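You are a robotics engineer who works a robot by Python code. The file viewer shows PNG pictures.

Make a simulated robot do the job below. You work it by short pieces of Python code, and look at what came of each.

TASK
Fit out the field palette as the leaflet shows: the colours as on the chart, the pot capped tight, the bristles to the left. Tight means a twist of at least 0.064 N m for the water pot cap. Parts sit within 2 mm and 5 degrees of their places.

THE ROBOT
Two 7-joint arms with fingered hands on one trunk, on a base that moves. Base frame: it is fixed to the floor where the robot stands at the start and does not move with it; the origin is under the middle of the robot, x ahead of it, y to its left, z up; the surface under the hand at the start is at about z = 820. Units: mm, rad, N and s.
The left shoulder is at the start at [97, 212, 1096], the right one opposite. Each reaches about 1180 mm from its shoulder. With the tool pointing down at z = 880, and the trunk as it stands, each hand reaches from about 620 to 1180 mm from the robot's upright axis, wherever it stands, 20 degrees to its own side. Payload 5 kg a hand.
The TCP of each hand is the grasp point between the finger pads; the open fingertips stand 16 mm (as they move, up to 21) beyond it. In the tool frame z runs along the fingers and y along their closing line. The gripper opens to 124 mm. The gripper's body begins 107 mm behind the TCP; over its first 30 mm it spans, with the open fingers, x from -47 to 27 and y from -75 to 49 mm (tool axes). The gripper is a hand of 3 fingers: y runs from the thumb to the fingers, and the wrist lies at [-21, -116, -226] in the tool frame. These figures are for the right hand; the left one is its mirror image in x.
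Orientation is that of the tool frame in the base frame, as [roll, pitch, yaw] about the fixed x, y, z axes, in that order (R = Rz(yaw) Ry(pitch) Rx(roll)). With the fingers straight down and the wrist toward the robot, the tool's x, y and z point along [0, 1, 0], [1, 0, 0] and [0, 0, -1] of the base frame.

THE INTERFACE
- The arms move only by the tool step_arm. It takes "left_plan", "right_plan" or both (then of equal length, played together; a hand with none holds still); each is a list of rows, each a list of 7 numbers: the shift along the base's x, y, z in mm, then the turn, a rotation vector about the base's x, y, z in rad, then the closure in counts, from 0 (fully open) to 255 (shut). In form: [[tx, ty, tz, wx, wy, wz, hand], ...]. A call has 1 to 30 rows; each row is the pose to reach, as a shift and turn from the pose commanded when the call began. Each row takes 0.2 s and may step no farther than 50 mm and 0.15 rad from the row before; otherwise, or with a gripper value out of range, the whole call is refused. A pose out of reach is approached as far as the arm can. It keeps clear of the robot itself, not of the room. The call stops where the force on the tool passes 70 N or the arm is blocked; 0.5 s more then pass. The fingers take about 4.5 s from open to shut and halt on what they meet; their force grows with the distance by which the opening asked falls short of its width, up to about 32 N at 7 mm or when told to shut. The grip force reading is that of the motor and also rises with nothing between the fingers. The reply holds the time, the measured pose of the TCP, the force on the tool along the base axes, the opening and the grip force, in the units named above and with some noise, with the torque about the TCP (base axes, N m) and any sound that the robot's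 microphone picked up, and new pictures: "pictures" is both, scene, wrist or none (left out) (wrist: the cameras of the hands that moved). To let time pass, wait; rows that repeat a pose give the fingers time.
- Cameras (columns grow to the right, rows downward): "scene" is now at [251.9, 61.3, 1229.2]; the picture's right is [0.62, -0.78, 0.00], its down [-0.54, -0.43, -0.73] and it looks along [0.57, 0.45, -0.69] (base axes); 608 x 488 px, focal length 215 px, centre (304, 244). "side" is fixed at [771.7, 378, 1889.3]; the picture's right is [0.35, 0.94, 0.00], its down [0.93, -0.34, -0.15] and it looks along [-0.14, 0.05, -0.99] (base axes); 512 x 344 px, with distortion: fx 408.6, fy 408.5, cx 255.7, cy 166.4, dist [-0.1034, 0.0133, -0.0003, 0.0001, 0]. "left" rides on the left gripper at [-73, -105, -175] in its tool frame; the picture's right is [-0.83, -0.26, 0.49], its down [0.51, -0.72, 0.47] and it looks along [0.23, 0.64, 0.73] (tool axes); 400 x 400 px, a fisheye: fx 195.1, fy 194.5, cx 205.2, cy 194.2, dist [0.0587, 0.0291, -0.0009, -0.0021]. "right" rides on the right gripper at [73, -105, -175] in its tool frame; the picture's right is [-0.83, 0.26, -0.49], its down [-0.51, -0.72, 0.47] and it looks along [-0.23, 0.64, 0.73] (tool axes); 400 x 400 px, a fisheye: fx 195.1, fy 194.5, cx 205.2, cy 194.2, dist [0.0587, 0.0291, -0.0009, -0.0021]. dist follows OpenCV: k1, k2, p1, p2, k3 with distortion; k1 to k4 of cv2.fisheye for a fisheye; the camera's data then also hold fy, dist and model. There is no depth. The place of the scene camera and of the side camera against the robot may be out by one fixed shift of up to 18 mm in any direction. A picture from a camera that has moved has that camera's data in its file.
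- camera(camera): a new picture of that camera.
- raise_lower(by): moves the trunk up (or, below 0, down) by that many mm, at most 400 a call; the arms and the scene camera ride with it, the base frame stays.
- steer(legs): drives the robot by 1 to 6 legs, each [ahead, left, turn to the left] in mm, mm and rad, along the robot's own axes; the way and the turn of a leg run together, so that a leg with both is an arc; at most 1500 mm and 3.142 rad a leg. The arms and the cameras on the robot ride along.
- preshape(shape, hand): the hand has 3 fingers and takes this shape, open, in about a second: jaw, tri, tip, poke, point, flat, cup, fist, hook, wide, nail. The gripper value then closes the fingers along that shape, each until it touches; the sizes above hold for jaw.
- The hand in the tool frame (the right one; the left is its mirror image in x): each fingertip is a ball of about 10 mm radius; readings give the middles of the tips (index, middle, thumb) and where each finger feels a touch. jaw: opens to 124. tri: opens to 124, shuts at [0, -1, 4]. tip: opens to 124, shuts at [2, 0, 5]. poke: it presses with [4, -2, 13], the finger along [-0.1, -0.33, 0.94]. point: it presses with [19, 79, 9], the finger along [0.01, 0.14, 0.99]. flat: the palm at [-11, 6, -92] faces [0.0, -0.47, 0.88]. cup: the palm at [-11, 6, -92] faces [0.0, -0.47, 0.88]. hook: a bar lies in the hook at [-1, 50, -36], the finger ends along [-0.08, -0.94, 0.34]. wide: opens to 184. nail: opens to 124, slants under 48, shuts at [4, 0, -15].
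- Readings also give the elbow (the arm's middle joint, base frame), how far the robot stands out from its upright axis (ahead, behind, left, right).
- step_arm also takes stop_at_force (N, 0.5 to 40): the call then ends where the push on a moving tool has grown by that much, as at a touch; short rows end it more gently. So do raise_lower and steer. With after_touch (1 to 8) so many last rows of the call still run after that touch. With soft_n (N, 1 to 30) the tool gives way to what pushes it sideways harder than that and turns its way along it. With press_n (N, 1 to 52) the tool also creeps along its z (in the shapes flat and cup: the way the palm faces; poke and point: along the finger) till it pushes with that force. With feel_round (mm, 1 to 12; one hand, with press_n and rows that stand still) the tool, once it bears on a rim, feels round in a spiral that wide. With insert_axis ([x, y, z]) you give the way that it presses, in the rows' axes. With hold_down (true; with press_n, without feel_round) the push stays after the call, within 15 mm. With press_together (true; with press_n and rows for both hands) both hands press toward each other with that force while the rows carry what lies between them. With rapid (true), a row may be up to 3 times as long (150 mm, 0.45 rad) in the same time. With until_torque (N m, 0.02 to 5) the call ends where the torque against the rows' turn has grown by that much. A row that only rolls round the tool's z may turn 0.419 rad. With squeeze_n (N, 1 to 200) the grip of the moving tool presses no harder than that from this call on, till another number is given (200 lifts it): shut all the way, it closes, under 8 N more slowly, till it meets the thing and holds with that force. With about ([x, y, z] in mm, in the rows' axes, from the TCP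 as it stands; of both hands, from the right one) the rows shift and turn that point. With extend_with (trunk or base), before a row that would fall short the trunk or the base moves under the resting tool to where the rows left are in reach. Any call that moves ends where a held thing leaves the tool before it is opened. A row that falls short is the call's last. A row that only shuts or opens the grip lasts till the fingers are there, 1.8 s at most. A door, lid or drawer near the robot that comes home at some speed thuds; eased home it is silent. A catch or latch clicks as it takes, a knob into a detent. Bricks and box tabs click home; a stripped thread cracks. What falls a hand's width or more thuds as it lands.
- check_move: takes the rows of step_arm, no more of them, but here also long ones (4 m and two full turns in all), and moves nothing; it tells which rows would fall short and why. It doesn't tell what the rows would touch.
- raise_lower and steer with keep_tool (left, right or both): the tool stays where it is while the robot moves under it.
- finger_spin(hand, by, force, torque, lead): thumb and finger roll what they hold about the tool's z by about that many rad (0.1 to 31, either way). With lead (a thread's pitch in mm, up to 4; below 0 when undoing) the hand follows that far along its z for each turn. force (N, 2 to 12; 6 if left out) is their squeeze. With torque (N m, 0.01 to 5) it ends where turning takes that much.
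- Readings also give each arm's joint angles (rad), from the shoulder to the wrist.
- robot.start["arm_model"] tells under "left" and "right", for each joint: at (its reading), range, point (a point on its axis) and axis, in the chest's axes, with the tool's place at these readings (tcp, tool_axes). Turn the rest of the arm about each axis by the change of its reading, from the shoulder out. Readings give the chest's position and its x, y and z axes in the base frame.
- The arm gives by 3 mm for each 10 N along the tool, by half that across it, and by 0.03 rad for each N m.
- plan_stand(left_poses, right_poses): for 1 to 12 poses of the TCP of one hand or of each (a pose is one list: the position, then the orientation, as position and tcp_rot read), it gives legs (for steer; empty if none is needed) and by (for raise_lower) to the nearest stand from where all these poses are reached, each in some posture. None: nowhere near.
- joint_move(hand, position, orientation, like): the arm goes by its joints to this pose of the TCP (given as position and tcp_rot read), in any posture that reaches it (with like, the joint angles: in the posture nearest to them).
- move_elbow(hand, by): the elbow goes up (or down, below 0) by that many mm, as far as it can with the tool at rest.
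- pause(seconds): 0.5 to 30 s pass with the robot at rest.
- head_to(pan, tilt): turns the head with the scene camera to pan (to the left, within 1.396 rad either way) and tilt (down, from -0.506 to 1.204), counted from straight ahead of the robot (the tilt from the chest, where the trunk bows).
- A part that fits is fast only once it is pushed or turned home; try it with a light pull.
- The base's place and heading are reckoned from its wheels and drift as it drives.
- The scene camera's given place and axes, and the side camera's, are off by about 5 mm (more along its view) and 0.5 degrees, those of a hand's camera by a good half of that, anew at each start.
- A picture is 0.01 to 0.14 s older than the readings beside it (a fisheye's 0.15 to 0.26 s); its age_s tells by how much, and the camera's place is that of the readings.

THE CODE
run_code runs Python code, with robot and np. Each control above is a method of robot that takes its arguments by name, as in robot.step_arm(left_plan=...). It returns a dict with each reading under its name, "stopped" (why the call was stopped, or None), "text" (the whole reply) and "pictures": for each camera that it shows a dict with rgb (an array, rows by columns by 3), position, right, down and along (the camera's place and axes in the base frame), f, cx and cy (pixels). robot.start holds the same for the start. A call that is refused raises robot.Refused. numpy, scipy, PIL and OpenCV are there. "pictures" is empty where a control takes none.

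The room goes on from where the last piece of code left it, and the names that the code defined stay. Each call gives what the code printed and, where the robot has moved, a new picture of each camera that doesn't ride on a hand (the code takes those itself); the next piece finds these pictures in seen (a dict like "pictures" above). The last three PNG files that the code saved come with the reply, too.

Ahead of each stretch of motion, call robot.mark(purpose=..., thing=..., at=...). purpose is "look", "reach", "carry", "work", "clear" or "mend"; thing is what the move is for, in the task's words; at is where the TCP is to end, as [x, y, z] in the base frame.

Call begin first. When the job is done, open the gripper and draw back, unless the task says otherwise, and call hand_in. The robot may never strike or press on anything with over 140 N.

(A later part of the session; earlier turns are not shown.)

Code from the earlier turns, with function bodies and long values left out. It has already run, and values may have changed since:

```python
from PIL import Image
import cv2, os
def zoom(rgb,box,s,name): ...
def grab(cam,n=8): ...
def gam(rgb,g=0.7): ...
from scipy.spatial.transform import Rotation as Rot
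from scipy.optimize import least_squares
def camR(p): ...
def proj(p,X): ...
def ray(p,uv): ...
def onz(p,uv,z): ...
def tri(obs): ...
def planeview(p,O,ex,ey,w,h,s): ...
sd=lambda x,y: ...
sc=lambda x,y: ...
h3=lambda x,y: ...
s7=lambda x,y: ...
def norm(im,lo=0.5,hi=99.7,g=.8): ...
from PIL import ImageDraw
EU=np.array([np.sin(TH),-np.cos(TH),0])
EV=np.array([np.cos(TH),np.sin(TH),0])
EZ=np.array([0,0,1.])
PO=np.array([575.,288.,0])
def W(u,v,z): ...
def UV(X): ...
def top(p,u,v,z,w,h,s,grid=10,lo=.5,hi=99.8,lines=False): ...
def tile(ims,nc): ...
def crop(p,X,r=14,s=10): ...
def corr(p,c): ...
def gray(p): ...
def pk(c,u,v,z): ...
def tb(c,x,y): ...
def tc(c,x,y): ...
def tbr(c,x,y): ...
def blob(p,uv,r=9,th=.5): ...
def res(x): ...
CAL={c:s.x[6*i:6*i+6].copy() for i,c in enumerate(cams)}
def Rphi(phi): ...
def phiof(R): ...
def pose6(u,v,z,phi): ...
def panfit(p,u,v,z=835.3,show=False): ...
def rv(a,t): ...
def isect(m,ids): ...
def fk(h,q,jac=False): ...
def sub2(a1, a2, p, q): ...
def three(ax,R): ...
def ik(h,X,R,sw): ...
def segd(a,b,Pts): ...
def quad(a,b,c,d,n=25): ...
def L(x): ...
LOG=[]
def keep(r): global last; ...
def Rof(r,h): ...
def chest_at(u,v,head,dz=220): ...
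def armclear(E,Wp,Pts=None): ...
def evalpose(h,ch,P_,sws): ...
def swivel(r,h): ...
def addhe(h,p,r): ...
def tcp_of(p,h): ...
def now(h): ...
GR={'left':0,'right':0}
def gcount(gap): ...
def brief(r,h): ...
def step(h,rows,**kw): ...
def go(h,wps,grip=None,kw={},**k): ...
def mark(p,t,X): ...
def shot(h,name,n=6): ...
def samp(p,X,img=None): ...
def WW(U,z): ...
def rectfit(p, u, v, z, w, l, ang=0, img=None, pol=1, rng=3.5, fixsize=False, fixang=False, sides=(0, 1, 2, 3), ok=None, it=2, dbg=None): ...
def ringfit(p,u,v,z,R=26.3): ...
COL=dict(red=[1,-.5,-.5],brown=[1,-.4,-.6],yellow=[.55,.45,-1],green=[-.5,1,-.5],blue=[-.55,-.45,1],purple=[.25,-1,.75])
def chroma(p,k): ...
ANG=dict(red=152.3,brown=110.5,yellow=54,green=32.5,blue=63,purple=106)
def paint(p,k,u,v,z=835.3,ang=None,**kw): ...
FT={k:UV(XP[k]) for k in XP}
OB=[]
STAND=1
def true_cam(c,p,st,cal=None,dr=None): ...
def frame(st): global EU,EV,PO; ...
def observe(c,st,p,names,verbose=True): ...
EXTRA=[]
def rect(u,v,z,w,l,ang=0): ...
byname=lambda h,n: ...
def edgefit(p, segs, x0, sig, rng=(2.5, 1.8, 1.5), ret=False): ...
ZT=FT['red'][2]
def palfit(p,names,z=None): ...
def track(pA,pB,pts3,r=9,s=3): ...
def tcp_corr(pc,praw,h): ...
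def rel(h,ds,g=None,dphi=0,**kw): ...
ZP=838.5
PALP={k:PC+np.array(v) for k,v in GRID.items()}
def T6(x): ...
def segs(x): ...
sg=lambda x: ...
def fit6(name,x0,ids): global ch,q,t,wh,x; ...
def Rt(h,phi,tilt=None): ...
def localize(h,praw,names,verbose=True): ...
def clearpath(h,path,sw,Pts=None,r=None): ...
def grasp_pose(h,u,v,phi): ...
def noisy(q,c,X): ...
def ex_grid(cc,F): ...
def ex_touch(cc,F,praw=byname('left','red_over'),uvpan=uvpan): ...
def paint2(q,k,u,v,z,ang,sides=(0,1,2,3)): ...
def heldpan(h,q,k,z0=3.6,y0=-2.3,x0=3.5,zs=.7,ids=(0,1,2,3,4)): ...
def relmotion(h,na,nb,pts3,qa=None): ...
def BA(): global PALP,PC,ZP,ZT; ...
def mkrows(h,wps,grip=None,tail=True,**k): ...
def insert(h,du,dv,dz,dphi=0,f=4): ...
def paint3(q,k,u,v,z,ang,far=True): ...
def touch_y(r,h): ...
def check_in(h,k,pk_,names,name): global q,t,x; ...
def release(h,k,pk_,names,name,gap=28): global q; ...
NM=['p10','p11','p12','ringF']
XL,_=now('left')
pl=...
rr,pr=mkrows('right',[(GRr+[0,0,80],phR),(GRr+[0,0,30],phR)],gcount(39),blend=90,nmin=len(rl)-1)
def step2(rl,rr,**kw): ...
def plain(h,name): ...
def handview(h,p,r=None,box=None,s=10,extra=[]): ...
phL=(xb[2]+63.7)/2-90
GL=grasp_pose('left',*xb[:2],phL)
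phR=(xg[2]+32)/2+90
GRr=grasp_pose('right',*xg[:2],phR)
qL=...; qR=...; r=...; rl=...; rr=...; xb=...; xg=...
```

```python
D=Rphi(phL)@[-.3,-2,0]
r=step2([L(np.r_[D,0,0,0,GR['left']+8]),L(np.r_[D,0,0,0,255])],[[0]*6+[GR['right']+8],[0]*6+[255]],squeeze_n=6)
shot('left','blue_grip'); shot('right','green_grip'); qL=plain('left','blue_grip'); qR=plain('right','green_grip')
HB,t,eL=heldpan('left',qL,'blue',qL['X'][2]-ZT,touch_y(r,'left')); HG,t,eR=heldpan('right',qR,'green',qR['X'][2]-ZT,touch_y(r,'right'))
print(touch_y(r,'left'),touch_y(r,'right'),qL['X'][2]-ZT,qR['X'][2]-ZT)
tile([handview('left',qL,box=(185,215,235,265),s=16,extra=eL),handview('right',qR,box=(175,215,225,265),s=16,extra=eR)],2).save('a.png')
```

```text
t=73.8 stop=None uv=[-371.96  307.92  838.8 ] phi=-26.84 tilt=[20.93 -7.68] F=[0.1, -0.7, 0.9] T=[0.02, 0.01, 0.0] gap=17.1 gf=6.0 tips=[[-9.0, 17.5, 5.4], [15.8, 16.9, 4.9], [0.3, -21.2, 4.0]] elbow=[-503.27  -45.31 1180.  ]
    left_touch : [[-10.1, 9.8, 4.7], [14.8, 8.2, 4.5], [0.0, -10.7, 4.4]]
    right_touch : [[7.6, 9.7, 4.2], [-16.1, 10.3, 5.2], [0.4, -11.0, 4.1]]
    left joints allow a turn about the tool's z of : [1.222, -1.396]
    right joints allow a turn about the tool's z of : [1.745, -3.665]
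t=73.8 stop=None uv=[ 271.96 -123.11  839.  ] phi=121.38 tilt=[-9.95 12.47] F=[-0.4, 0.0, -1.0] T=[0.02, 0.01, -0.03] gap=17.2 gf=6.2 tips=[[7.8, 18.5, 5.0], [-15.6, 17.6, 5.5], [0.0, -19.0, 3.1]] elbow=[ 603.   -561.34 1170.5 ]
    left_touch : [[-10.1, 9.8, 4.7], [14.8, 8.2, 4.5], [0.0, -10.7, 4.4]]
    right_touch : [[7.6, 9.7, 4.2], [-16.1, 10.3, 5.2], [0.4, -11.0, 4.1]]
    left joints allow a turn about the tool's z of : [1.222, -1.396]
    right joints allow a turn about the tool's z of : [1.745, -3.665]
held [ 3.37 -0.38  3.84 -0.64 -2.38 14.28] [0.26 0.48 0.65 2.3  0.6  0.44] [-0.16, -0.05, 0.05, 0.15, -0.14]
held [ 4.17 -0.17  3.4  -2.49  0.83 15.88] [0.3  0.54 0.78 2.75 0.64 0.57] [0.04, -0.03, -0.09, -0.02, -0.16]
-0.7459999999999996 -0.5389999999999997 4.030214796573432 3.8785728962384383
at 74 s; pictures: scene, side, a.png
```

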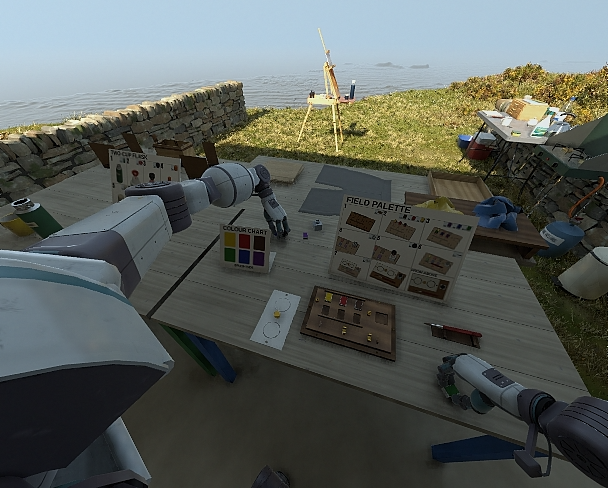

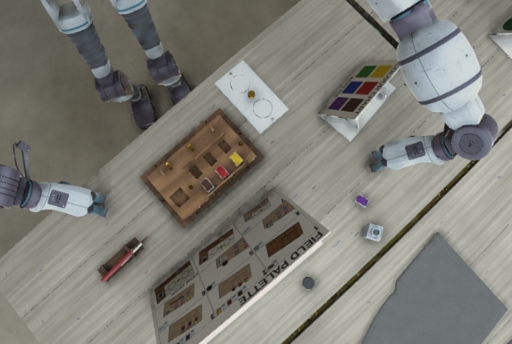

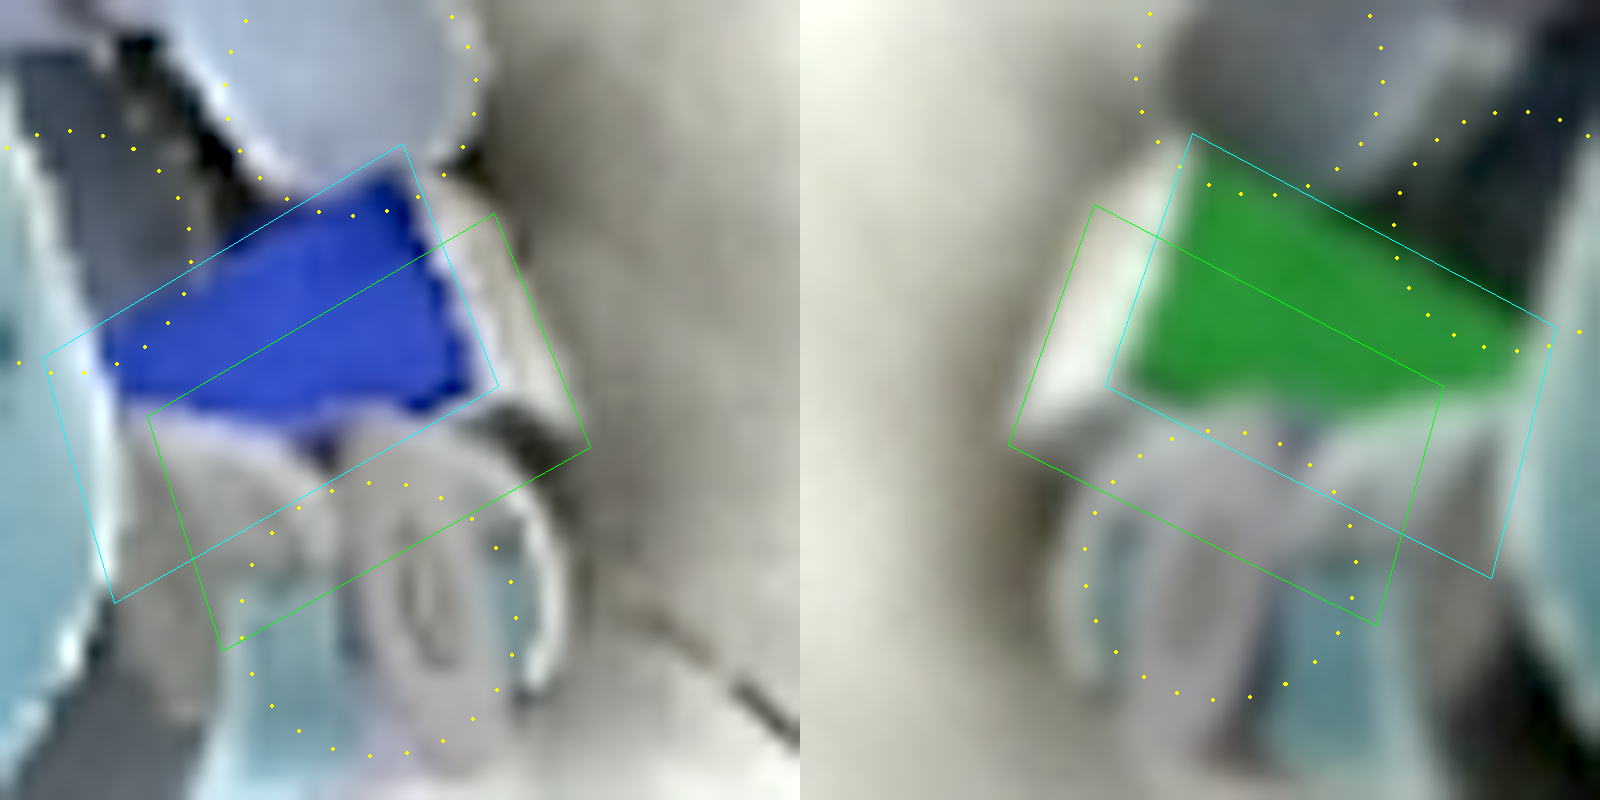

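```python
XL,_=qL['st']; XR,_=qR['st']; pph=180-HG[4]; Xp=W(*PALP['p10'],ZP+6)-Rphi(pph)@[-HG[0],HG[1],HG[2]+14.8]
rr,pr=mkrows('right',[(XR+[0,0,55],124),(Xp+[0,0,36]+15*EU,pph),(Xp+[0,0,14],pph),(Xp,pph)],vmax=35,blend=44,start=qR['st']); clearpath('right',pr,85)
rl,pl=mkrows('left',[(XL+[0,0,60],phL),(W(-262,298,912),-22),(W(-238,215,912),-14)],blend=60,nmin=len(rr)-1,start=qL['st']); clearpath('left',pl,88)
print(len(rl),len(rr),robot.check_move(left_plan=rl,right_plan=rr)['text'])
mark('carry','green colour pan (right hand) and blue colour pan (left hand)',Xp-[0,0,8])
r=step2(rl,rr)
p=shot('right','green_over'); zoom(gam(p['rgb']),(0,0,400,400),3,'b.png')
q=localize('right',byname('right','green_over'),['p12','ppot','ringN'])
x,t,ex_=heldpan('right',q,'green',HG[2],HG[1],HG[0]); print(UV(t(0,0,14.8)),PALP['p10'],ZP,phiof(q['R'])+x[4],UV(r['right_position']))
handview('right',q,box=(165,205,235,275),s=14,extra=ex_+[(rect(*PALP['p10'],ZP,22,33),'red')]).save('a.png')
```

```text
15 rows; min hand clr, arm clr, joint margin, elbow z: [ 148.  201.   30. 1137.] [14 14  2  0]
15 rows; min hand clr, arm clr, joint margin, elbow z: [  50.   62.   39. 1164.] [14  0  2  0]
16 16 every row is in reach
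left fingertips at the last pose, as now bent (base frame): [[681.0, 570.0, 906.0], [705.0, 574.0, 906.0], [685.0, 609.0, 907.0]]
right fingertips at the last pose, as now bent (base frame): [[529.0, 375.0, 859.0], [552.0, 384.0, 859.0], [550.0, 344.0, 860.0]]
t=77.5 stop=None uv=[-238.99  214.47  910.58] phi=-14.31 tilt=[ 16.68 -11.76] F=[0.5, 0.2, 0.1] T=[0.01, -0.01, -0.05] gap=16.8 gf=5.6 tips=[[-9.0, 17.5, 5.4], [15.8, 16.9, 4.9], [0.3, -21.2, 4.0]] elbow=[-585.8   -95.81 1223.2 ]
    left_touch : [[-9.1, 9.7, 4.5], [15.2, 8.8, 5.5], [0.5, -10.8, 4.6]]
    right_touch : [[6.9, 10.0, 3.5], [-16.1, 9.8, 5.3], [-0.4, -10.5, 3.4]]
    left joints allow a turn about the tool's z of : [2.094, -3.84]
    right joints allow a turn about the tool's z of : [3.142, -2.618]
t=77.5 stop=None uv=[-81.06  -1.88 863.96] phi=179.38 tilt=[-20.77   7.57] F=[-0.5, -0.6, -0.1] T=[0.02, 0.02, 0.01] gap=17.7 gf=5.7 tips=[[7.8, 18.5, 5.0], [-15.6, 17.6, 5.5], [0.9, -20.3, 2.7]] elbow=[ 404.13 -232.23 1114.9 ]
    left_touch : [[-9.1, 9.7, 4.5], [15.2, 8.8, 5.5], [0.5, -10.8, 4.6]]
    right_touch : [[6.9, 10.0, 3.5], [-16.1, 9.8, 5.3], [-0.4, -10.5, 3.4]]
    left joints allow a turn about the tool's z of : [2.094, -3.84]
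    right joints allow a turn about the tool's z of : [3.142, -2.618]
loc shift [-0.99 -0.33 -1.24] [2.3  1.83 0.25] res [10.7  0.7 -1.2 -0.6 -1.6 -1.3] sd [0.32 0.19 0.52] TCP [-82.05  -2.21 862.71] 179.39
held [ 4.23 -0.26  3.09 -1.49  2.62 16.34] [0.27 0.47 0.68 2.4  0.72 0.53] [0.03, -0.03, -0.08, -0.09, -0.39]
[-82.24   2.12 844.86] [-80.99   0.24] 839.1590313558393 182.00652504344728 [-81.42  -1.67 863.8 ]
at 78 s; pictures: scene, side, b.png, a.png
```

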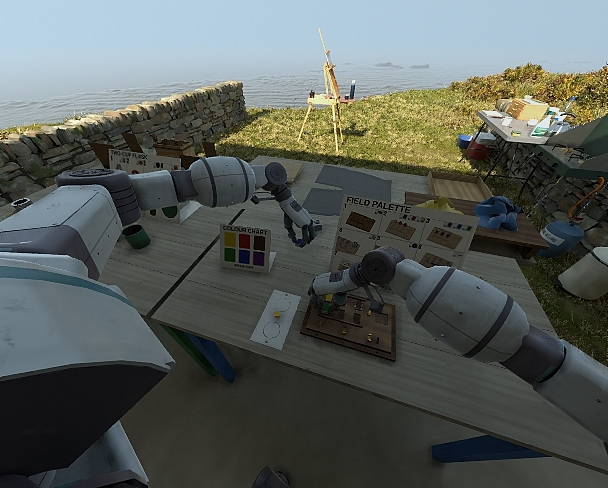

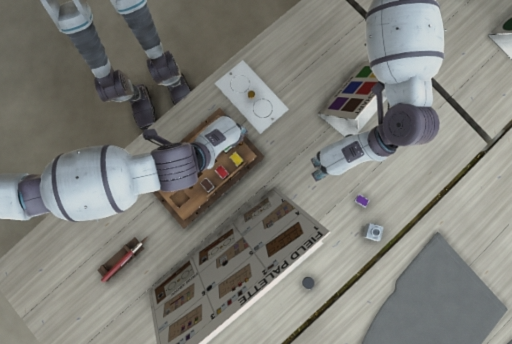

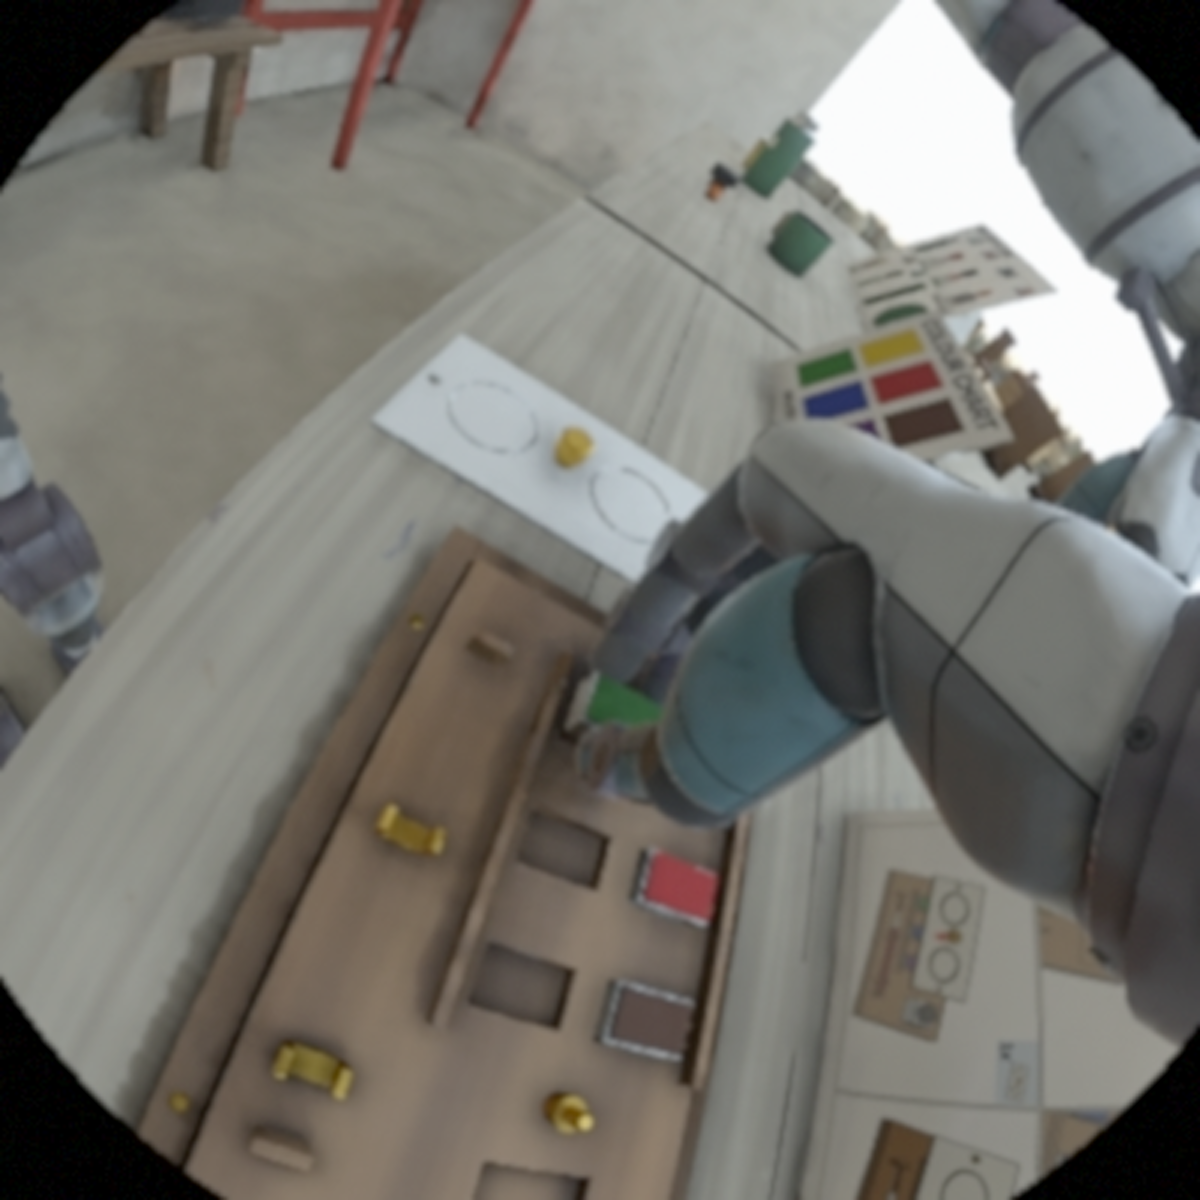

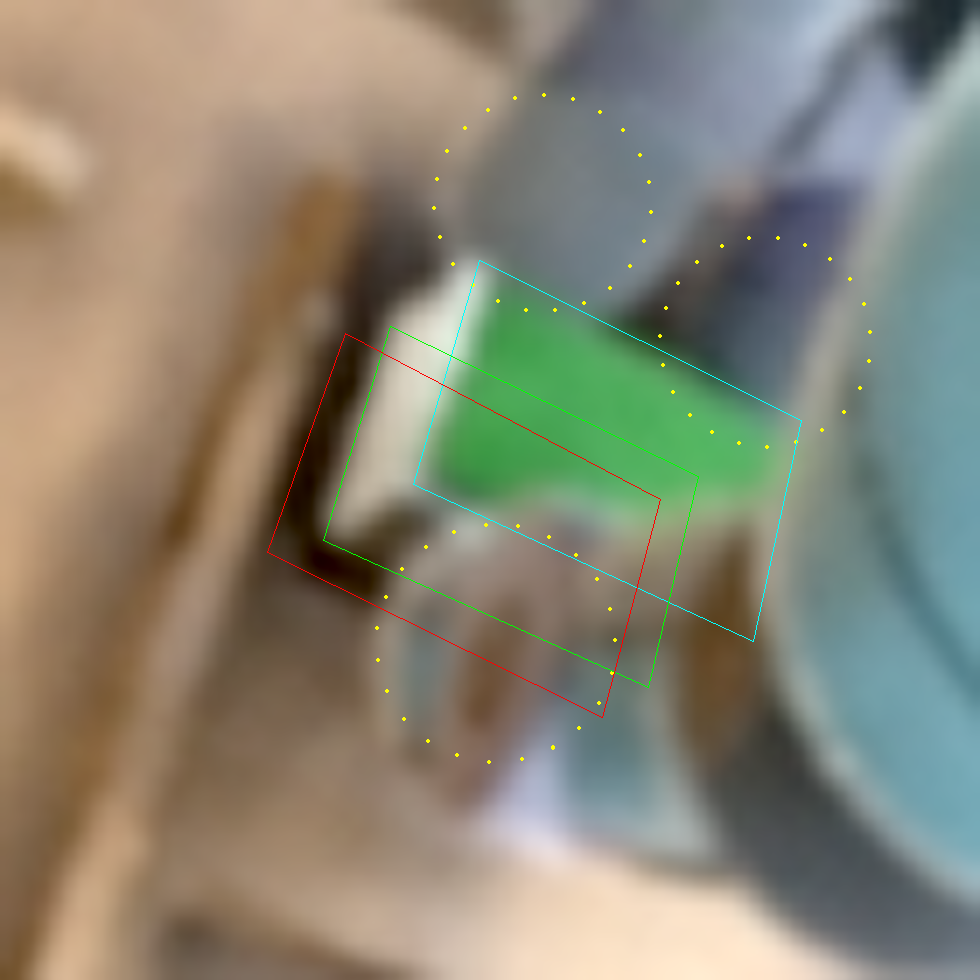

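```python
# seated pans as landmarks
for k,b,pk_ in [('sred','red','p01'),('sbrown','brown','p02'),('syellow','yellow','p00'),('sgreen','green','p10'),('sblue','blue','p11'),('spurple','purple','p12')]:
    COL[k]=COL[b]; ANG[k]=90; FT[k]=np.r_[PALP[pk_],ZP+8.7]
def observe(c,st,p,names,verbose=True,sides=(0,1,2,3)):
    frame(None); gray(p); q=true_cam(c,p,st)
    for k in names:
        u,v,z=FT[k]
        if k in COL: x,e=paint(q,k,u,v,z,rng=4,it=3)
        elif k.startswith('ring'): x,e=ringfit(q,u,v,z)
        elif k=='ppot': x,e=rectfit(q,u,v,z,38,38,0,fixang=True)
        else: x,e=rectfit(q,u,v,z,22.1,33.1,0,fixang=True,sides=sides,fixsize=len(sides)<4)
        if verbose: print(c,st,k,x,round(e,2))
        OB.append((c,st,p,k,proj(q,W(x[0],x[1],z)),.15 if k.startswith('ring') else .2))
    frame(STAND)
observe('left',1,byname('left','pal2'),['p00','p10','p11','p12','sred'],False)
observe('left',1,byname('left','brown_rel'),['p00','p10','p11','p12','sred'],False)
observe('left',1,byname('left','yel_rel'),['p10','p11','p12','ringF'],False)
observe('left',1,byname('left','yel_grip'),['purple','ringF','ringN'],False)
observe('right',1,byname('right','green_over'),['p11','p12','sred','ringN','ringF'],sides=(0,1,2))
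observe('right',1,byname('right','green_grip'),['ppot','sred','ringN','ringF'])
qq=plain('right','green_over'); x,t,_=heldpan('right',qq,'green',HG[2],HG[1],HG[0]); uvg=proj(qq,t(0,0,0))
def ex_touchR(cc,F,praw=byname('right','green_over'),uvpan=uvg):
    q=corr(praw,cc['right']); X,R=tcp_of(praw,'right'); o=R.T@(q['position']-X); d=R.T@ray(q,uvpan); P_=o+d*(839.2-F['red'][2]-o[2])/d[2]
    return np.array([(P_[1]+.45)/.4])
EXTRA.append(ex_touchR); BA()
def localize(h,praw,names,verbose=True,sides=(0,1,2,3),ps=1.3):
    gray(praw); p=corr(praw,CAL[h]); c=np.zeros(6); X,R=tcp_of(praw,h)
    cam=lambda c:noisy(p,c,X)
    for it in range(2):
        q=cam(c); Xs=[];uv=[];sg=[]
        for k in names:
            if k in PALP:
                F=np.r_[PALP[k],ZP]; x,e=rectfit(q,*F,*((38.2,38.2) if k=='ppot' else (22.1,33.1)),fixang=True,fixsize=True,rng=4 if it==0 else 2.2,sides=sides); s_=.1
            elif k in COL: F=FT[k]; x,e=paint(q,k,*F,rng=4,it=3); s_=.15 if k[0]=='s' else .3
            else: F=FT[k]; x,e=ringfit(q,*F); s_=.25
            Xs.append(W(*F)); uv.append(proj(q,W(x[0],x[1],F[2]))); sg.append(s_)
        Xs=np.array(Xs);uv=np.array(uv);sg=np.array(sg)[:,None]
        s=least_squares(lambda c:np.r_[((proj(cam(c),Xs)-uv)/sg).ravel(),c[:3]/ps,c[3:]/1.7],c,loss='soft_l1'); c=s.x
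    M=Rot.from_rotvec(c[3:]/1000).as_matrix(); q=cam(c); q['X']=X+c[:3]; q['R']=M@R; q['st']=(q['X'],q['R'])
    if verbose: print('loc shift',UV(PO+c[:3]),c[3:],'res',s.fun[:-6].round(1),'sd',np.sqrt(np.diag(np.linalg.inv(s.jac.T@s.jac)))[:3],'TCP',UV(q['X']),round(phiof(q['R']),2))
    return q
NR=['p11','p12','sred','ringN']
q=localize('right',byname('right','green_over'),NR,sides=(0,1,2)); print(UV(last['right_position']))
for ids in [(0,1,2,3,4),(0,1)]:
    x,t,ex_=heldpan('right',q,'green',839.2-ZT,-.45,HG[0],ids=ids); print(UV(t(0,0,14.8))-np.r_[PALP['p10'],ZP],phiof(q['R'])+x[4])
handview('right',q,box=(165,205,235,275),s=14,extra=ex_+[(rect(*PALP['p10'],ZP,22,33),'red')]).save('a.png')
```

```text
right 1 p11 [-30.07   3.48   0.    22.1   33.1 ] 0.12
right 1 p12 [20.32  3.42  0.   22.09 33.1 ] 0.21
right 1 sred [-30.5   50.3   89.06  30.5   18.59] 0.09
right 1 ringN [-227.03 -103.76   26.02] 0.21
right 1 ringF [-226.35  -11.97   26.04] 0.21
right 1 ppot [97.31 22.97 -0.   37.06 35.76] 0.25
right 1 sred [-26.8   47.91 104.74  25.47  17.94] 0.35
right 1 ringN [-226.36 -102.45   26.08] 0.37
right 1 ringF [-224.25  -11.83   25.43] 0.45
held [ 4.23 -0.26  3.09 -1.49  2.62 16.34] [0.27 0.47 0.68 2.4  0.72 0.53] [0.03, -0.03, -0.08, -0.09, -0.39]
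left [ 0.3  -0.91  2.38 -0.53  0.75 -2.54] [0.59 0.5  1.1  1.34 1.62 1.34]
right [-2.34 -0.35  0.47 -0.29  2.48 -0.58] [0.91 0.86 1.09 1.94 2.22 1.51]
drift {0: array([0., 0., 0.]), 1: array([-1.57, -0.31, -1.56])} rms 0.6546158350673128
{'blue': [-372.2, 313.1, 835.5], 'brown': [-205.8, 97.5, 835.4], 'ferr': [274.5, 49.2, 842.4], 'green': [272.0, -120.3, 835.4], 'holeF': [-226.6, 26.8, 823.9], 'holeN': [-227.6, -143.7, 824.4], 'knob': [-227.1, -58.1, 842.0], 'p00': [-81.1, 46.9, 839.0], 'p01': [-31.1, 46.9, 838.9], 'p02': [18.8, 46.9, 839.0], 'p10': [-81.2, 0.9, 839.0], 'p11': [-31.1, 0.9, 839.0], 'p12': [18.9, 0.9, 839.0], 'pottop': [-215.1, 419.7, 864.8], 'ppot': [93.7, 23.9, 839.1], 'purple': [-251.2, 343.4, 835.5], 'red': [-397.8, -61.4, 835.5], 'red2': [-326.3, -65.3, 835.5], 'ringF': [-226.9, -13.1, 823.7], 'ringN': [-227.5, -104.8, 823.5], 'sred': [-31.3, 47.2, 847.6], 'yellow': [-171.6, 303.4, 835.5]}
loc shift [-0.85 -0.07 -1.06] [ 0.63  0.7  -3.3 ] res [ 1.3  0.  -0.5 -0.2 -0.7  0.3  0.4 -0.1] sd [0.17 0.14 0.37] TCP [-82.33  -2.06 862.89] 179.16
[-81.84  -1.77 863.8 ]
held [ 2.47 -0.34  3.37 -1.7   2.7  16.2 ] [0.28 0.49 0.7  2.43 0.71 0.52] [0.02, -0.03, -0.08, -0.07, -0.39]
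[-1.28 -0.38  5.76] 181.86278558705578
held [ 2.61 -0.07  3.61 -0.56  1.39 14.6 ] [0.27 0.48 0.64 2.62 0.94 0.5 ] [0.0, -0.01]
[-1.25 -0.22  5.51] 180.54366805832586
at 78 s; pictures: a.png
```

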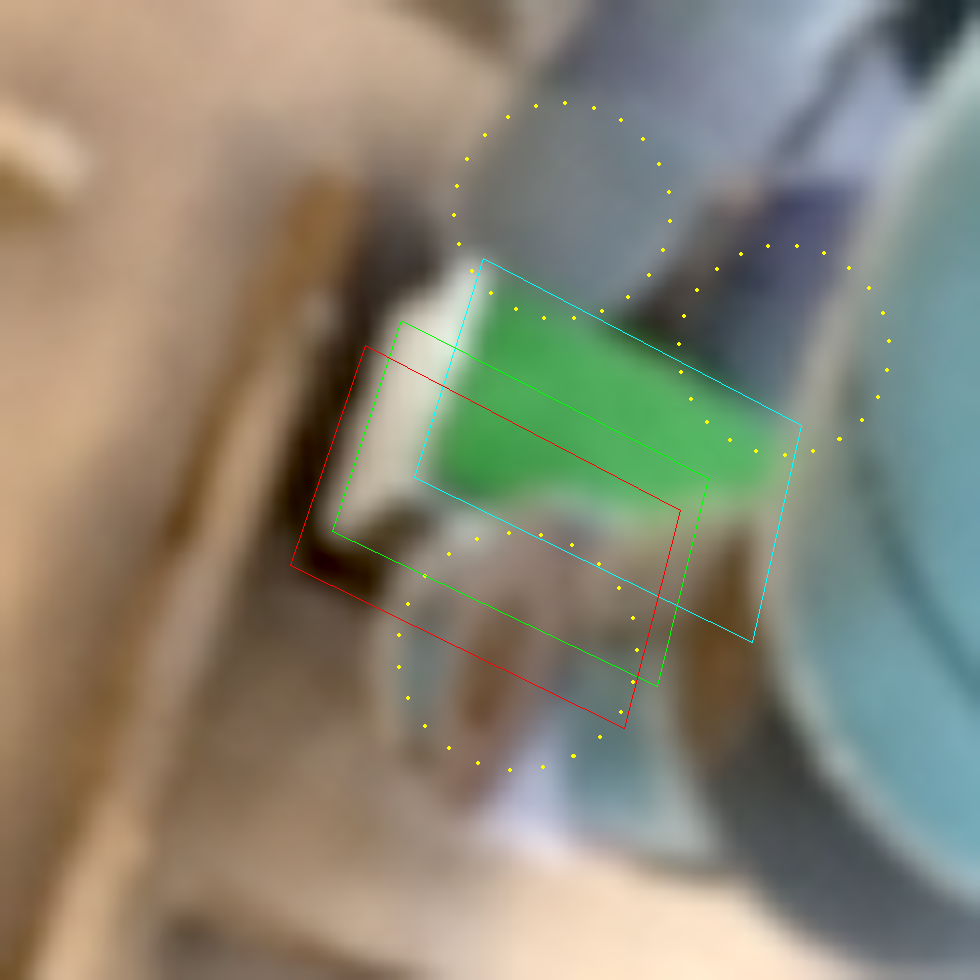

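```python
HX=x.copy()
def check_in(h,k,pk_,names,name,sides=(0,1,2,3)):
    global q,x,t
    shot(h,name); q=localize(h,byname(h,name),names,sides=sides)
    x,t,ex_=heldpan(h,q,k,HX[2],HX[1],HX[0],ids=(0,1,3)); B_=UV(t(0,0,x[5])); print('bottom vs pocket',B_-np.r_[PALP[pk_],ZP])
    return B_-np.r_[PALP[pk_],ZP],handview(h,q,box=(185,215,235,265) if h=='left' else (175,215,225,265),s=16,extra=ex_+[(rect(*PALP[pk_],ZP,22,33),'red')])
def release(h,k,pk_,names,name,gap=28,sides=(0,1,2,3)):
    global q
    mark('clear',k+' colour pan',now(h)[0]+[0,0,45]); r=rel(h,[(0,0,0.3)],gcount(gap))
    shot(h,name); q=localize(h,byname(h,name),names,sides=sides)
    return handview(h,q,box=(185,215,235,265) if h=='left' else (175,215,225,265),s=16,extra=[(rect(*PALP[pk_],ZP,22,33),'red'),(rect(*PALP[pk_],ZP+8.7,20.6,31.6),'cyan')])
mark('carry','green colour pan',Xp-[0,0,8])
r=insert('right',1.15,.3,5.6,-1.0)
e,A=check_in('right','green','p10',NR,'green_in',(0,1,2))
if e[2]<-1.0: A=tile([A,release('right','green','p10',NR,'green_rel',sides=(0,1,2))],2)
A.save('a.png')
```

```text
t=79.4 stop=stopped in row 7 (right hand): the force on the tool changed by as much as was asked; the commanded pose now lies on the row's line, as far along as the tool got uv=[-80.42  -3.38 858.3 ] phi=178.26 tilt=[-20.77   6.77] F=[-0.7, 0.3, 0.2] T=[0.04, -0.02, -0.02] gap=17.2 gf=6.1 tips=[[7.8, 18.5, 5.0], [-15.6, 17.6, 5.5], [-0.2, -18.0, 3.2]] elbow=[ 406.29 -235.26 1112.2 ]
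    left_touch : [[-9.1, 10.8, 5.5], [15.5, 8.9, 4.7], [-1.2, -10.8, 4.2]]
    right_touch : [[8.0, 10.1, 4.5], [-16.4, 10.2, 4.1], [0.5, -10.8, 4.3]]
    right joints allow a turn about the tool's z of : [3.142, -2.793]
    stopped in row 7 (right hand) : the force on the tool changed by as much as was asked; the commanded pose now lies on the row's line, as far along as the tool got
loc shift [ 0.04  0.05 -0.64] [0.01 0.26 1.21] res [ 1.5  0.6 -0.3 -0.  -0.9 -0.9 -0.7 -0.3] sd [0.18 0.14 0.38] TCP [-80.38  -3.33 857.66] 178.33
held [ 2.47 -0.03  3.6   0.28  0.79 14.6 ] [0.25 0.45 0.61 2.42 0.99 0.5 ] [-0.01, -0.01, 0.04]
bottom vs pocket [ 0.92 -1.65  0.48]
at 79 s; pictures: scene, side, a.png
```

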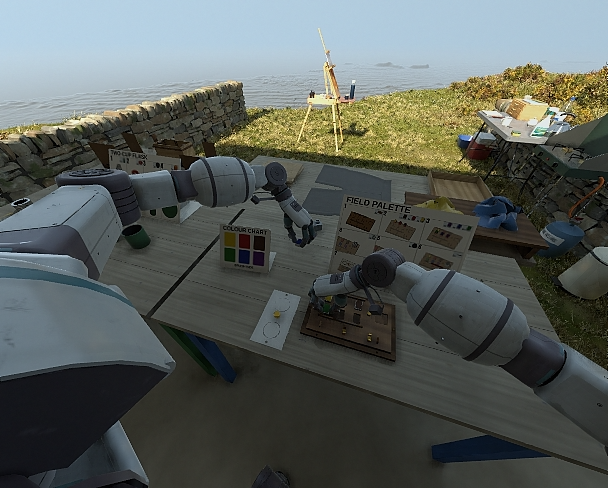

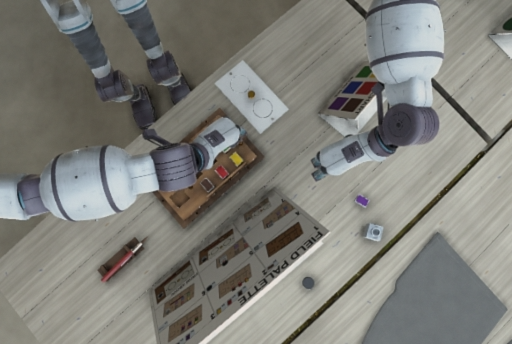

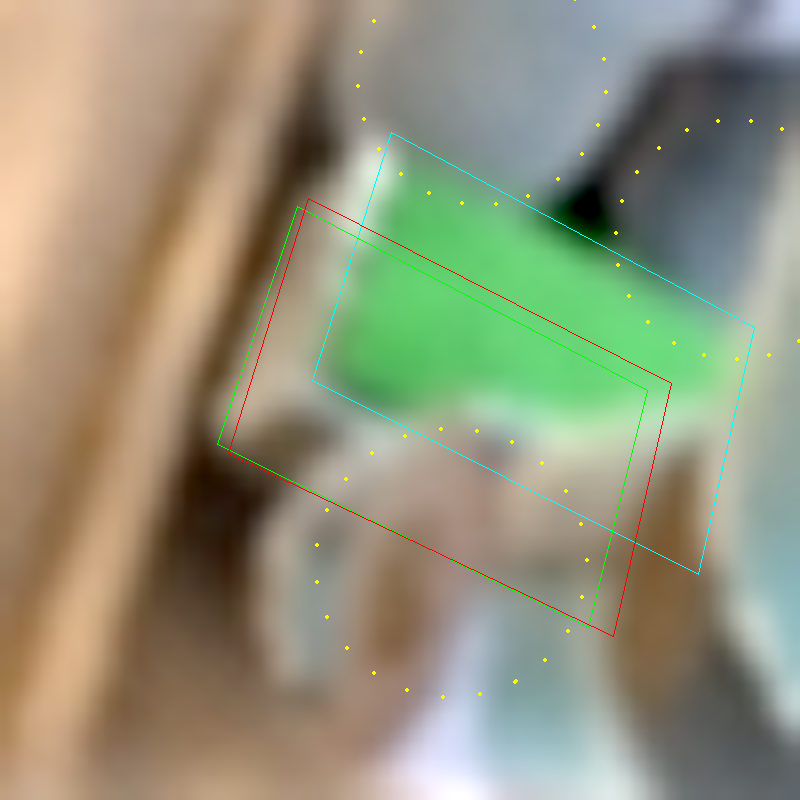

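```python
def nudge(h,du,dv,dphi=0,f=4):
    return step(h,[L(np.r_[du*EU+dv*EV+z*EZ,0,0,np.radians(dphi),GR[h]]) for z in [.3,-.5,-1.7,-2.9,-4.1,-5.3,-6.5]],stop_at_force=f)
r=nudge('right',-.7,1.5,.5)
e,A=check_in('right','green','p10',NR,'green_in2',(0,1,2))
if e[2]<-.8: A=tile([A,release('right','green','p10',NR,'green_rel',sides=(0,1,2))],2)
A.save('a.png')
```

```text
t=80.8 stop=stopped in row 4 (right hand): the force on the tool changed by as much as was asked; the commanded pose now lies on the row's line, as far along as the tool got uv=[-80.09  -3.52 858.01] phi=178.54 tilt=[-20.     6.06] F=[-1.9, -1.9, 0.9] T=[0.0, -0.03, 0.06] gap=16.9 gf=5.9 tips=[[8.1, 17.3, 4.6], [-16.1, 17.4, 4.8], [0.4, -20.1, 2.9]] elbow=[ 405.09 -236.4  1110.7 ]
    left_touch : [[-9.1, 10.8, 4.3], [15.3, 8.8, 4.5], [0.0, -11.5, 3.9]]
    right_touch : [[8.7, 10.0, 5.0], [-14.1, 9.2, 5.1], [-0.4, -10.9, 4.1]]
    right joints allow a turn about the tool's z of : [2.269, -2.793]
    stopped in row 4 (right hand) : the force on the tool changed by as much as was asked; the commanded pose now lies on the row's line, as far along as the tool got
loc shift [-1.19  0.76 -0.27] [ 0.33  0.24 -1.88] res [ 1.5  0.  -0.7  0.2 -0.6 -0.5  0.7  0.2] sd [0.18 0.15 0.35] TCP [-81.27  -2.75 857.74] 178.43
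held [ 2.53 -0.25  3.72  1.13  1.08 14.6 ] [0.25 0.47 0.63 2.6  1.05 0.5 ] [-0.04, 0.0, 0.19]
bottom vs pocket [ 0.47 -1.03  0.45]
at 81 s; pictures: scene, side, a.png
```

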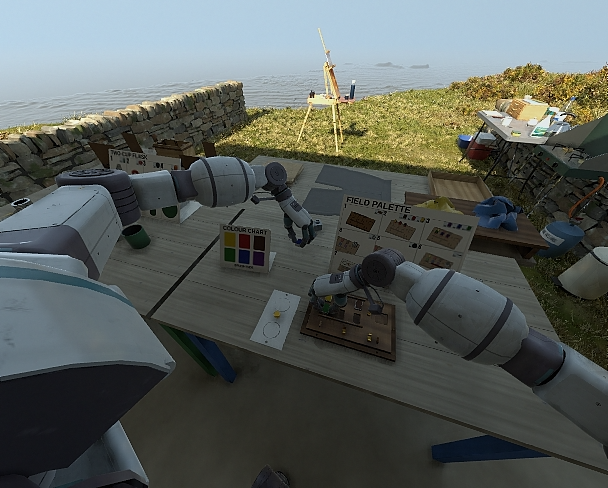

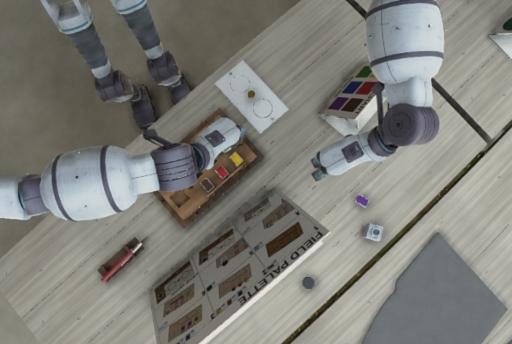

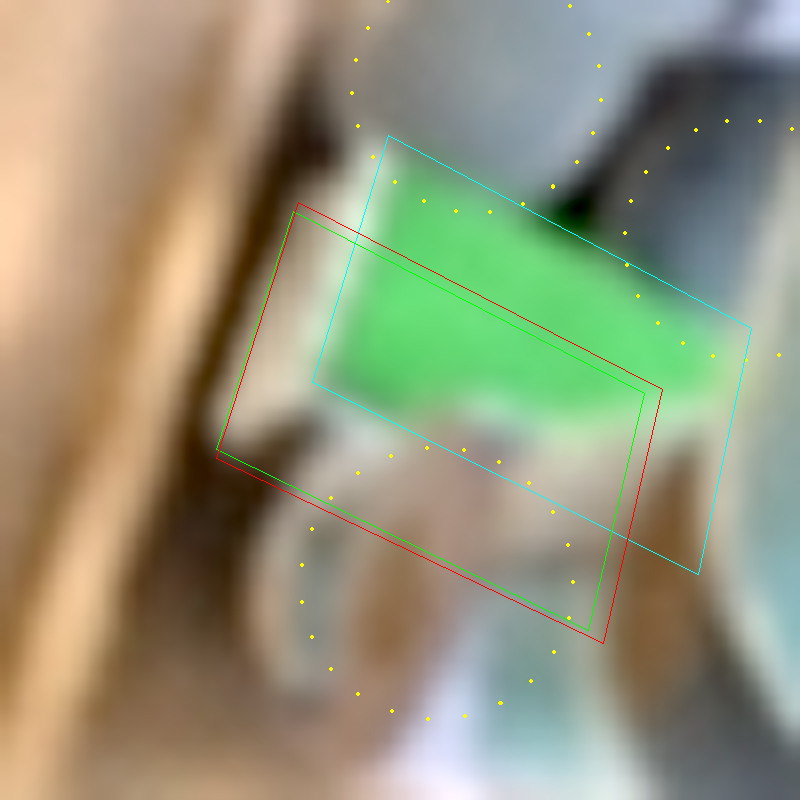

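```python
th=np.radians(4.5); rows=[]
for a,z in [(.5,.8),(1,1.2),(1,0),(1,-1.2),(1,-2.4),(1,-3.6),(1,-4.8),(1,-6)]:
    rows.append(L(np.r_[a*(-.1*EU+(-1.44+.55)*EV)+z*EZ,a*th*EU+np.radians(.3)*a*EZ,255]))
r=step('right',rows,stop_at_force=5)
e,A=check_in('right','green','p10',NR,'green_in3',(0,1,2))
if e[2]<-.6: A=tile([A,release('right','green','p10',NR,'green_rel',sides=(0,1,2))],2)
A.save('a.png')
```

```text
t=82.9 stop=stopped in row 8 (right hand): the force on the tool changed by as much as was asked; the commanded pose now lies on the row's line, as far along as the tool got uv=[-81.24  -2.6  856.86] phi=179.20 tilt=[-24.62  76.86] F=[-0.4, -0.3, 0.4] T=[-0.02, 0.03, 0.03] gap=16.9 gf=6.0 tips=[[7.5, 18.4, 5.2], [-16.3, 18.0, 3.8], [0.4, -20.1, 2.9]] elbow=[ 409.21 -240.93 1108.4 ]
    left_touch : [[-8.2, 10.6, 4.6], [14.7, 8.9, 4.5], [0.9, -10.7, 3.8]]
    right_touch : [[7.9, 10.4, 5.0], [-16.0, 10.3, 4.9], [-0.1, -12.7, 4.0]]
    right joints allow a turn about the tool's z of : [2.269, -2.793]
    stopped in row 8 (right hand) : the force on the tool changed by as much as was asked; the commanded pose now lies on the row's line, as far along as the tool got
loc shift [-0.25  0.05 -0.44] [-0.39 -0.35 -0.12] res [ 1.6 -0.4 -0.5  0.8 -0.8 -0.9 -0.   0.8] sd [0.2  0.18 0.41] TCP [-81.49  -2.55 856.42] 179.2
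held [ 2.43 -0.21  3.69 -0.25  2.31 14.6 ] [0.25 0.46 0.62 2.38 1.05 0.5 ] [-0.0, 0.01, -0.03]
bottom vs pocket [-0.24  0.38 -0.62]
t=84.4 stop=None uv=[-80.07  -2.98 856.61] phi=179.20 tilt=[-24.18  78.24] F=[-0.5, -2.0, 0.3] T=[0.01, -0.02, 0.06] gap=28.7 gf=0.3 tips=[[8.1, 23.4, 4.6], [-15.9, 24.3, 4.2], [-0.3, -26.5, 4.2]] elbow=[ 410.53 -242.75 1108.1 ]
    left_touch : [[-8.0, 10.0, 4.3], [15.1, 9.5, 4.1], [0.8, -10.2, 2.6]]
    right_touch : [None, [-25.0, 33.7, 2.4], [5.4, -31.7, 16.3]]
    right joints allow a turn about the tool's z of : [2.269, -2.793]
loc shift [-1.1   0.02 -0.31] [ 0.32  0.59 -0.17] res [ 1.3  0.2 -0.3 -0.1 -0.9 -0.2 -0.1 -0.3] sd [0.17 0.14 0.35] TCP [-81.16  -2.96 856.3 ] 179.19
at 84 s; pictures: scene, side, a.png
```

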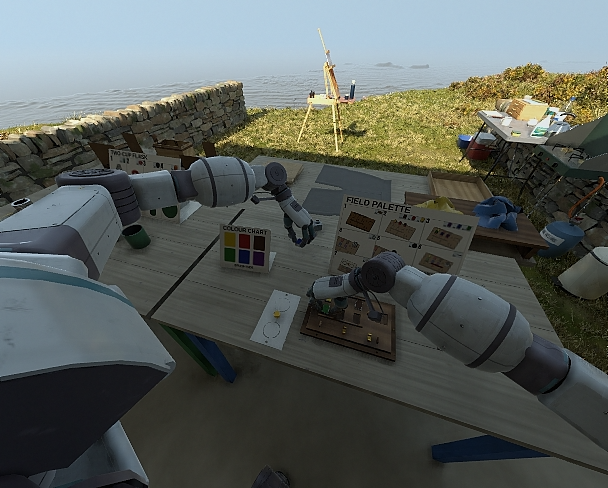

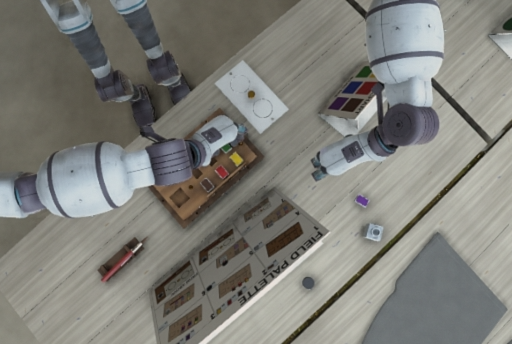

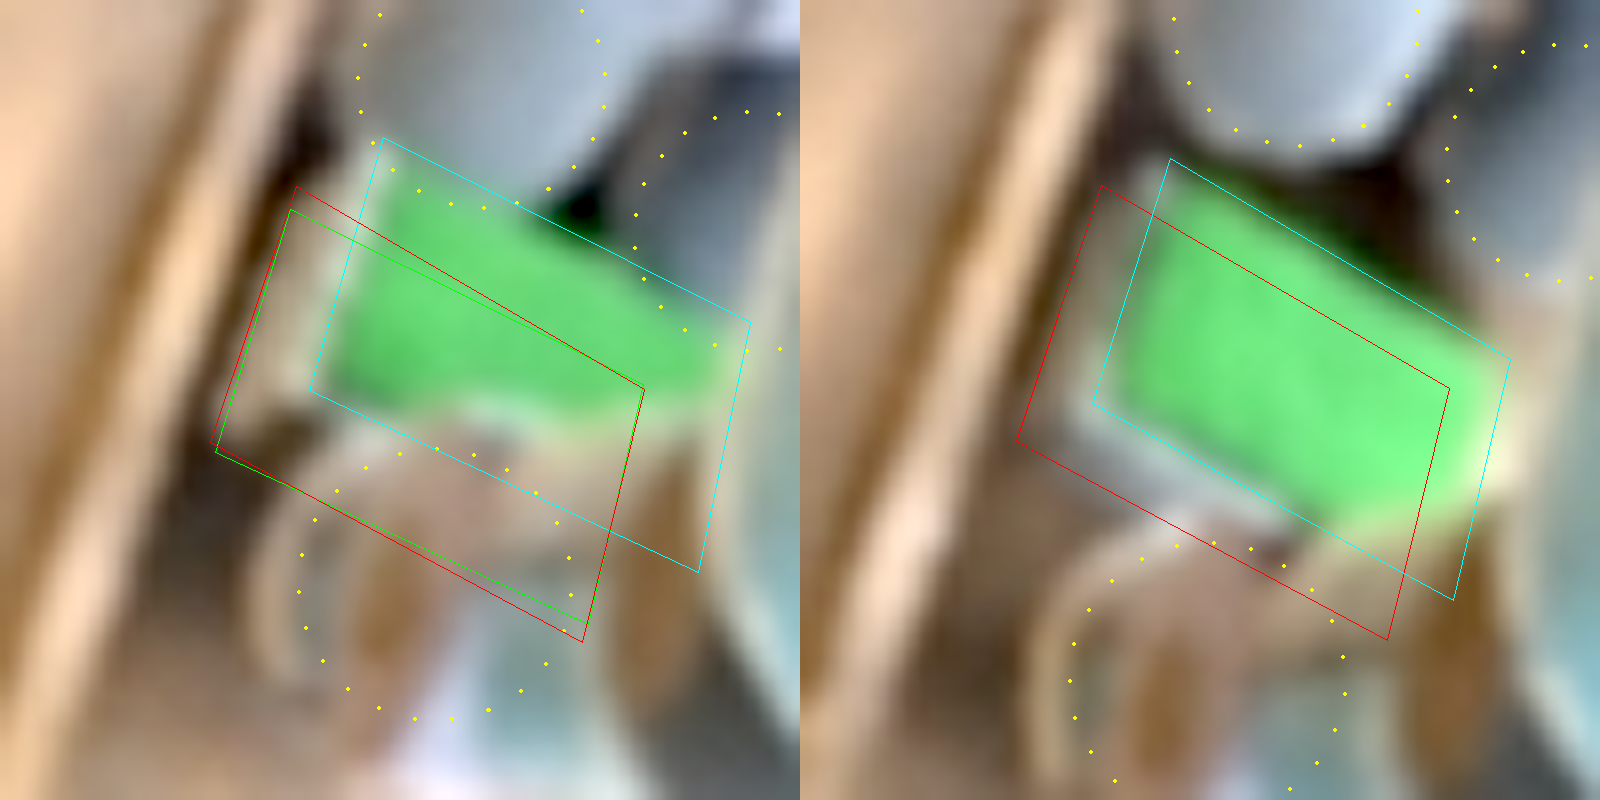

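```python
stL=pl[-1]; shot('left','blue_wait'); qq=plain('left','blue_wait'); print(UV(stL[0]),UV(qq['X']),np.mean([UV(l['left_position']) for l in LOG[-5:]],0))
HB,t,_=heldpan('left',qq,'blue',3.9,-.5,3.3)
stL=((stL[0]+np.mean([l['left_position'] for l in LOG[-5:]],0))/2,stL[1])
XR,_=now('right'); pph=HB[4]; Xp=W(*PALP['p11'],ZP+4.5)-Rphi(pph)@[HB[0],HB[1],HB[2]+14.6]
rr,pr=mkrows('right',[(XR+[0,0,52]+4*EU,179),(W(60,0,935),155),(W(300,30,960),95)],gcount(34),blend=44,gfrac=(.3,.7),tail=False); clearpath('right',pr,60)
rl,pl=mkrows('left',[(W(-200,100,905),-6),(Xp+[0,0,36]-15*EU,pph),(Xp+[0,0,14],pph),(Xp,pph)],blend=44,nmin=len(rr)-1,start=stL); clearpath('left',pl,88)
print(len(rl),len(rr),[round(np.linalg.norm(a[0]-b[0])) for a,b in zip(pl,pr)],robot.check_move(left_plan=rl,right_plan=rr)['text'])
mark('carry','blue colour pan',Xp-[0,0,6])
r=step2(rl,rr)
NM=['p12','sgreen','ppot']
if not r['stopped']:
    p=shot('left','blue_over'); zoom(gam(p['rgb']),(100,100,400,400),3,'b.png')
```

```text
[-238.31  214.98  912.  ] [-239.47  214.8   911.32] [-240.13  215.27  911.78]
held [ 4.16 -0.68  3.84  0.63 -2.18 20.54] [0.25 0.46 0.62 2.45 0.62 0.84] [0.04, -0.02, -0.4, 0.79, 0.0]
15 rows; min hand clr, arm clr, joint margin, elbow z: [ 132.  217.   47. 1064.] [14  0 10 12]
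14 rows; min hand clr, arm clr, joint margin, elbow z: [  43.  104.   37. 1161.] [ 1  0 11 13]
15 15 [267, 247, 240, 247, 259, 267, 267, 268, 271, 276, 282, 293, 321, 340] every row is in reach
left fingertips at the last pose, as now bent (base frame): [[559.0, 295.0, 856.0], [582.0, 304.0, 856.0], [554.0, 334.0, 858.0]]
right fingertips at the last pose, as now bent (base frame): [[731.0, 37.0, 955.0], [743.0, 16.0, 956.0], [691.0, 8.0, 955.0]]
t=88.0 stop=None uv=[-31.78  -3.57 860.38] phi=-2.69 tilt=[23.26 -6.78] F=[0.0, -0.1, -0.1] T=[-0.01, -0.01, 0.0] gap=17.7 gf=6.0 tips=[[-10.3, 18.7, 4.9], [15.8, 16.9, 4.9], [0.4, -20.1, 2.9]] elbow=[-566.    -93.89 1180.4 ]
    left_touch : [[-9.2, 9.6, 4.5], [15.5, 9.7, 4.5], [0.4, -11.0, 3.8]]
    left joints allow a turn about the tool's z of : [3.142, -2.793]
    right joints allow a turn about the tool's z of : [2.269, -3.665]
t=88.0 stop=None uv=[298.78  30.68 959.05] phi=94.73 tilt=[ 2.17 15.24] F=[-0.7, 0.2, -0.7] T=[-0.05, 0.01, -0.01] gap=31.6 gf=0.0 tips=[[8.0, 26.0, 5.4], [-16.6, 25.6, 5.1], [-0.9, -27.3, 4.5]] elbow=[ 586.75 -451.32 1179.3 ]
    left_touch : [[-9.2, 9.6, 4.5], [15.5, 9.7, 4.5], [0.4, -11.0, 3.8]]
    left joints allow a turn about the tool's z of : [3.142, -2.793]
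    right joints allow a turn about the tool's z of : [2.269, -3.665]
at 88 s; pictures: scene, side, b.png
```

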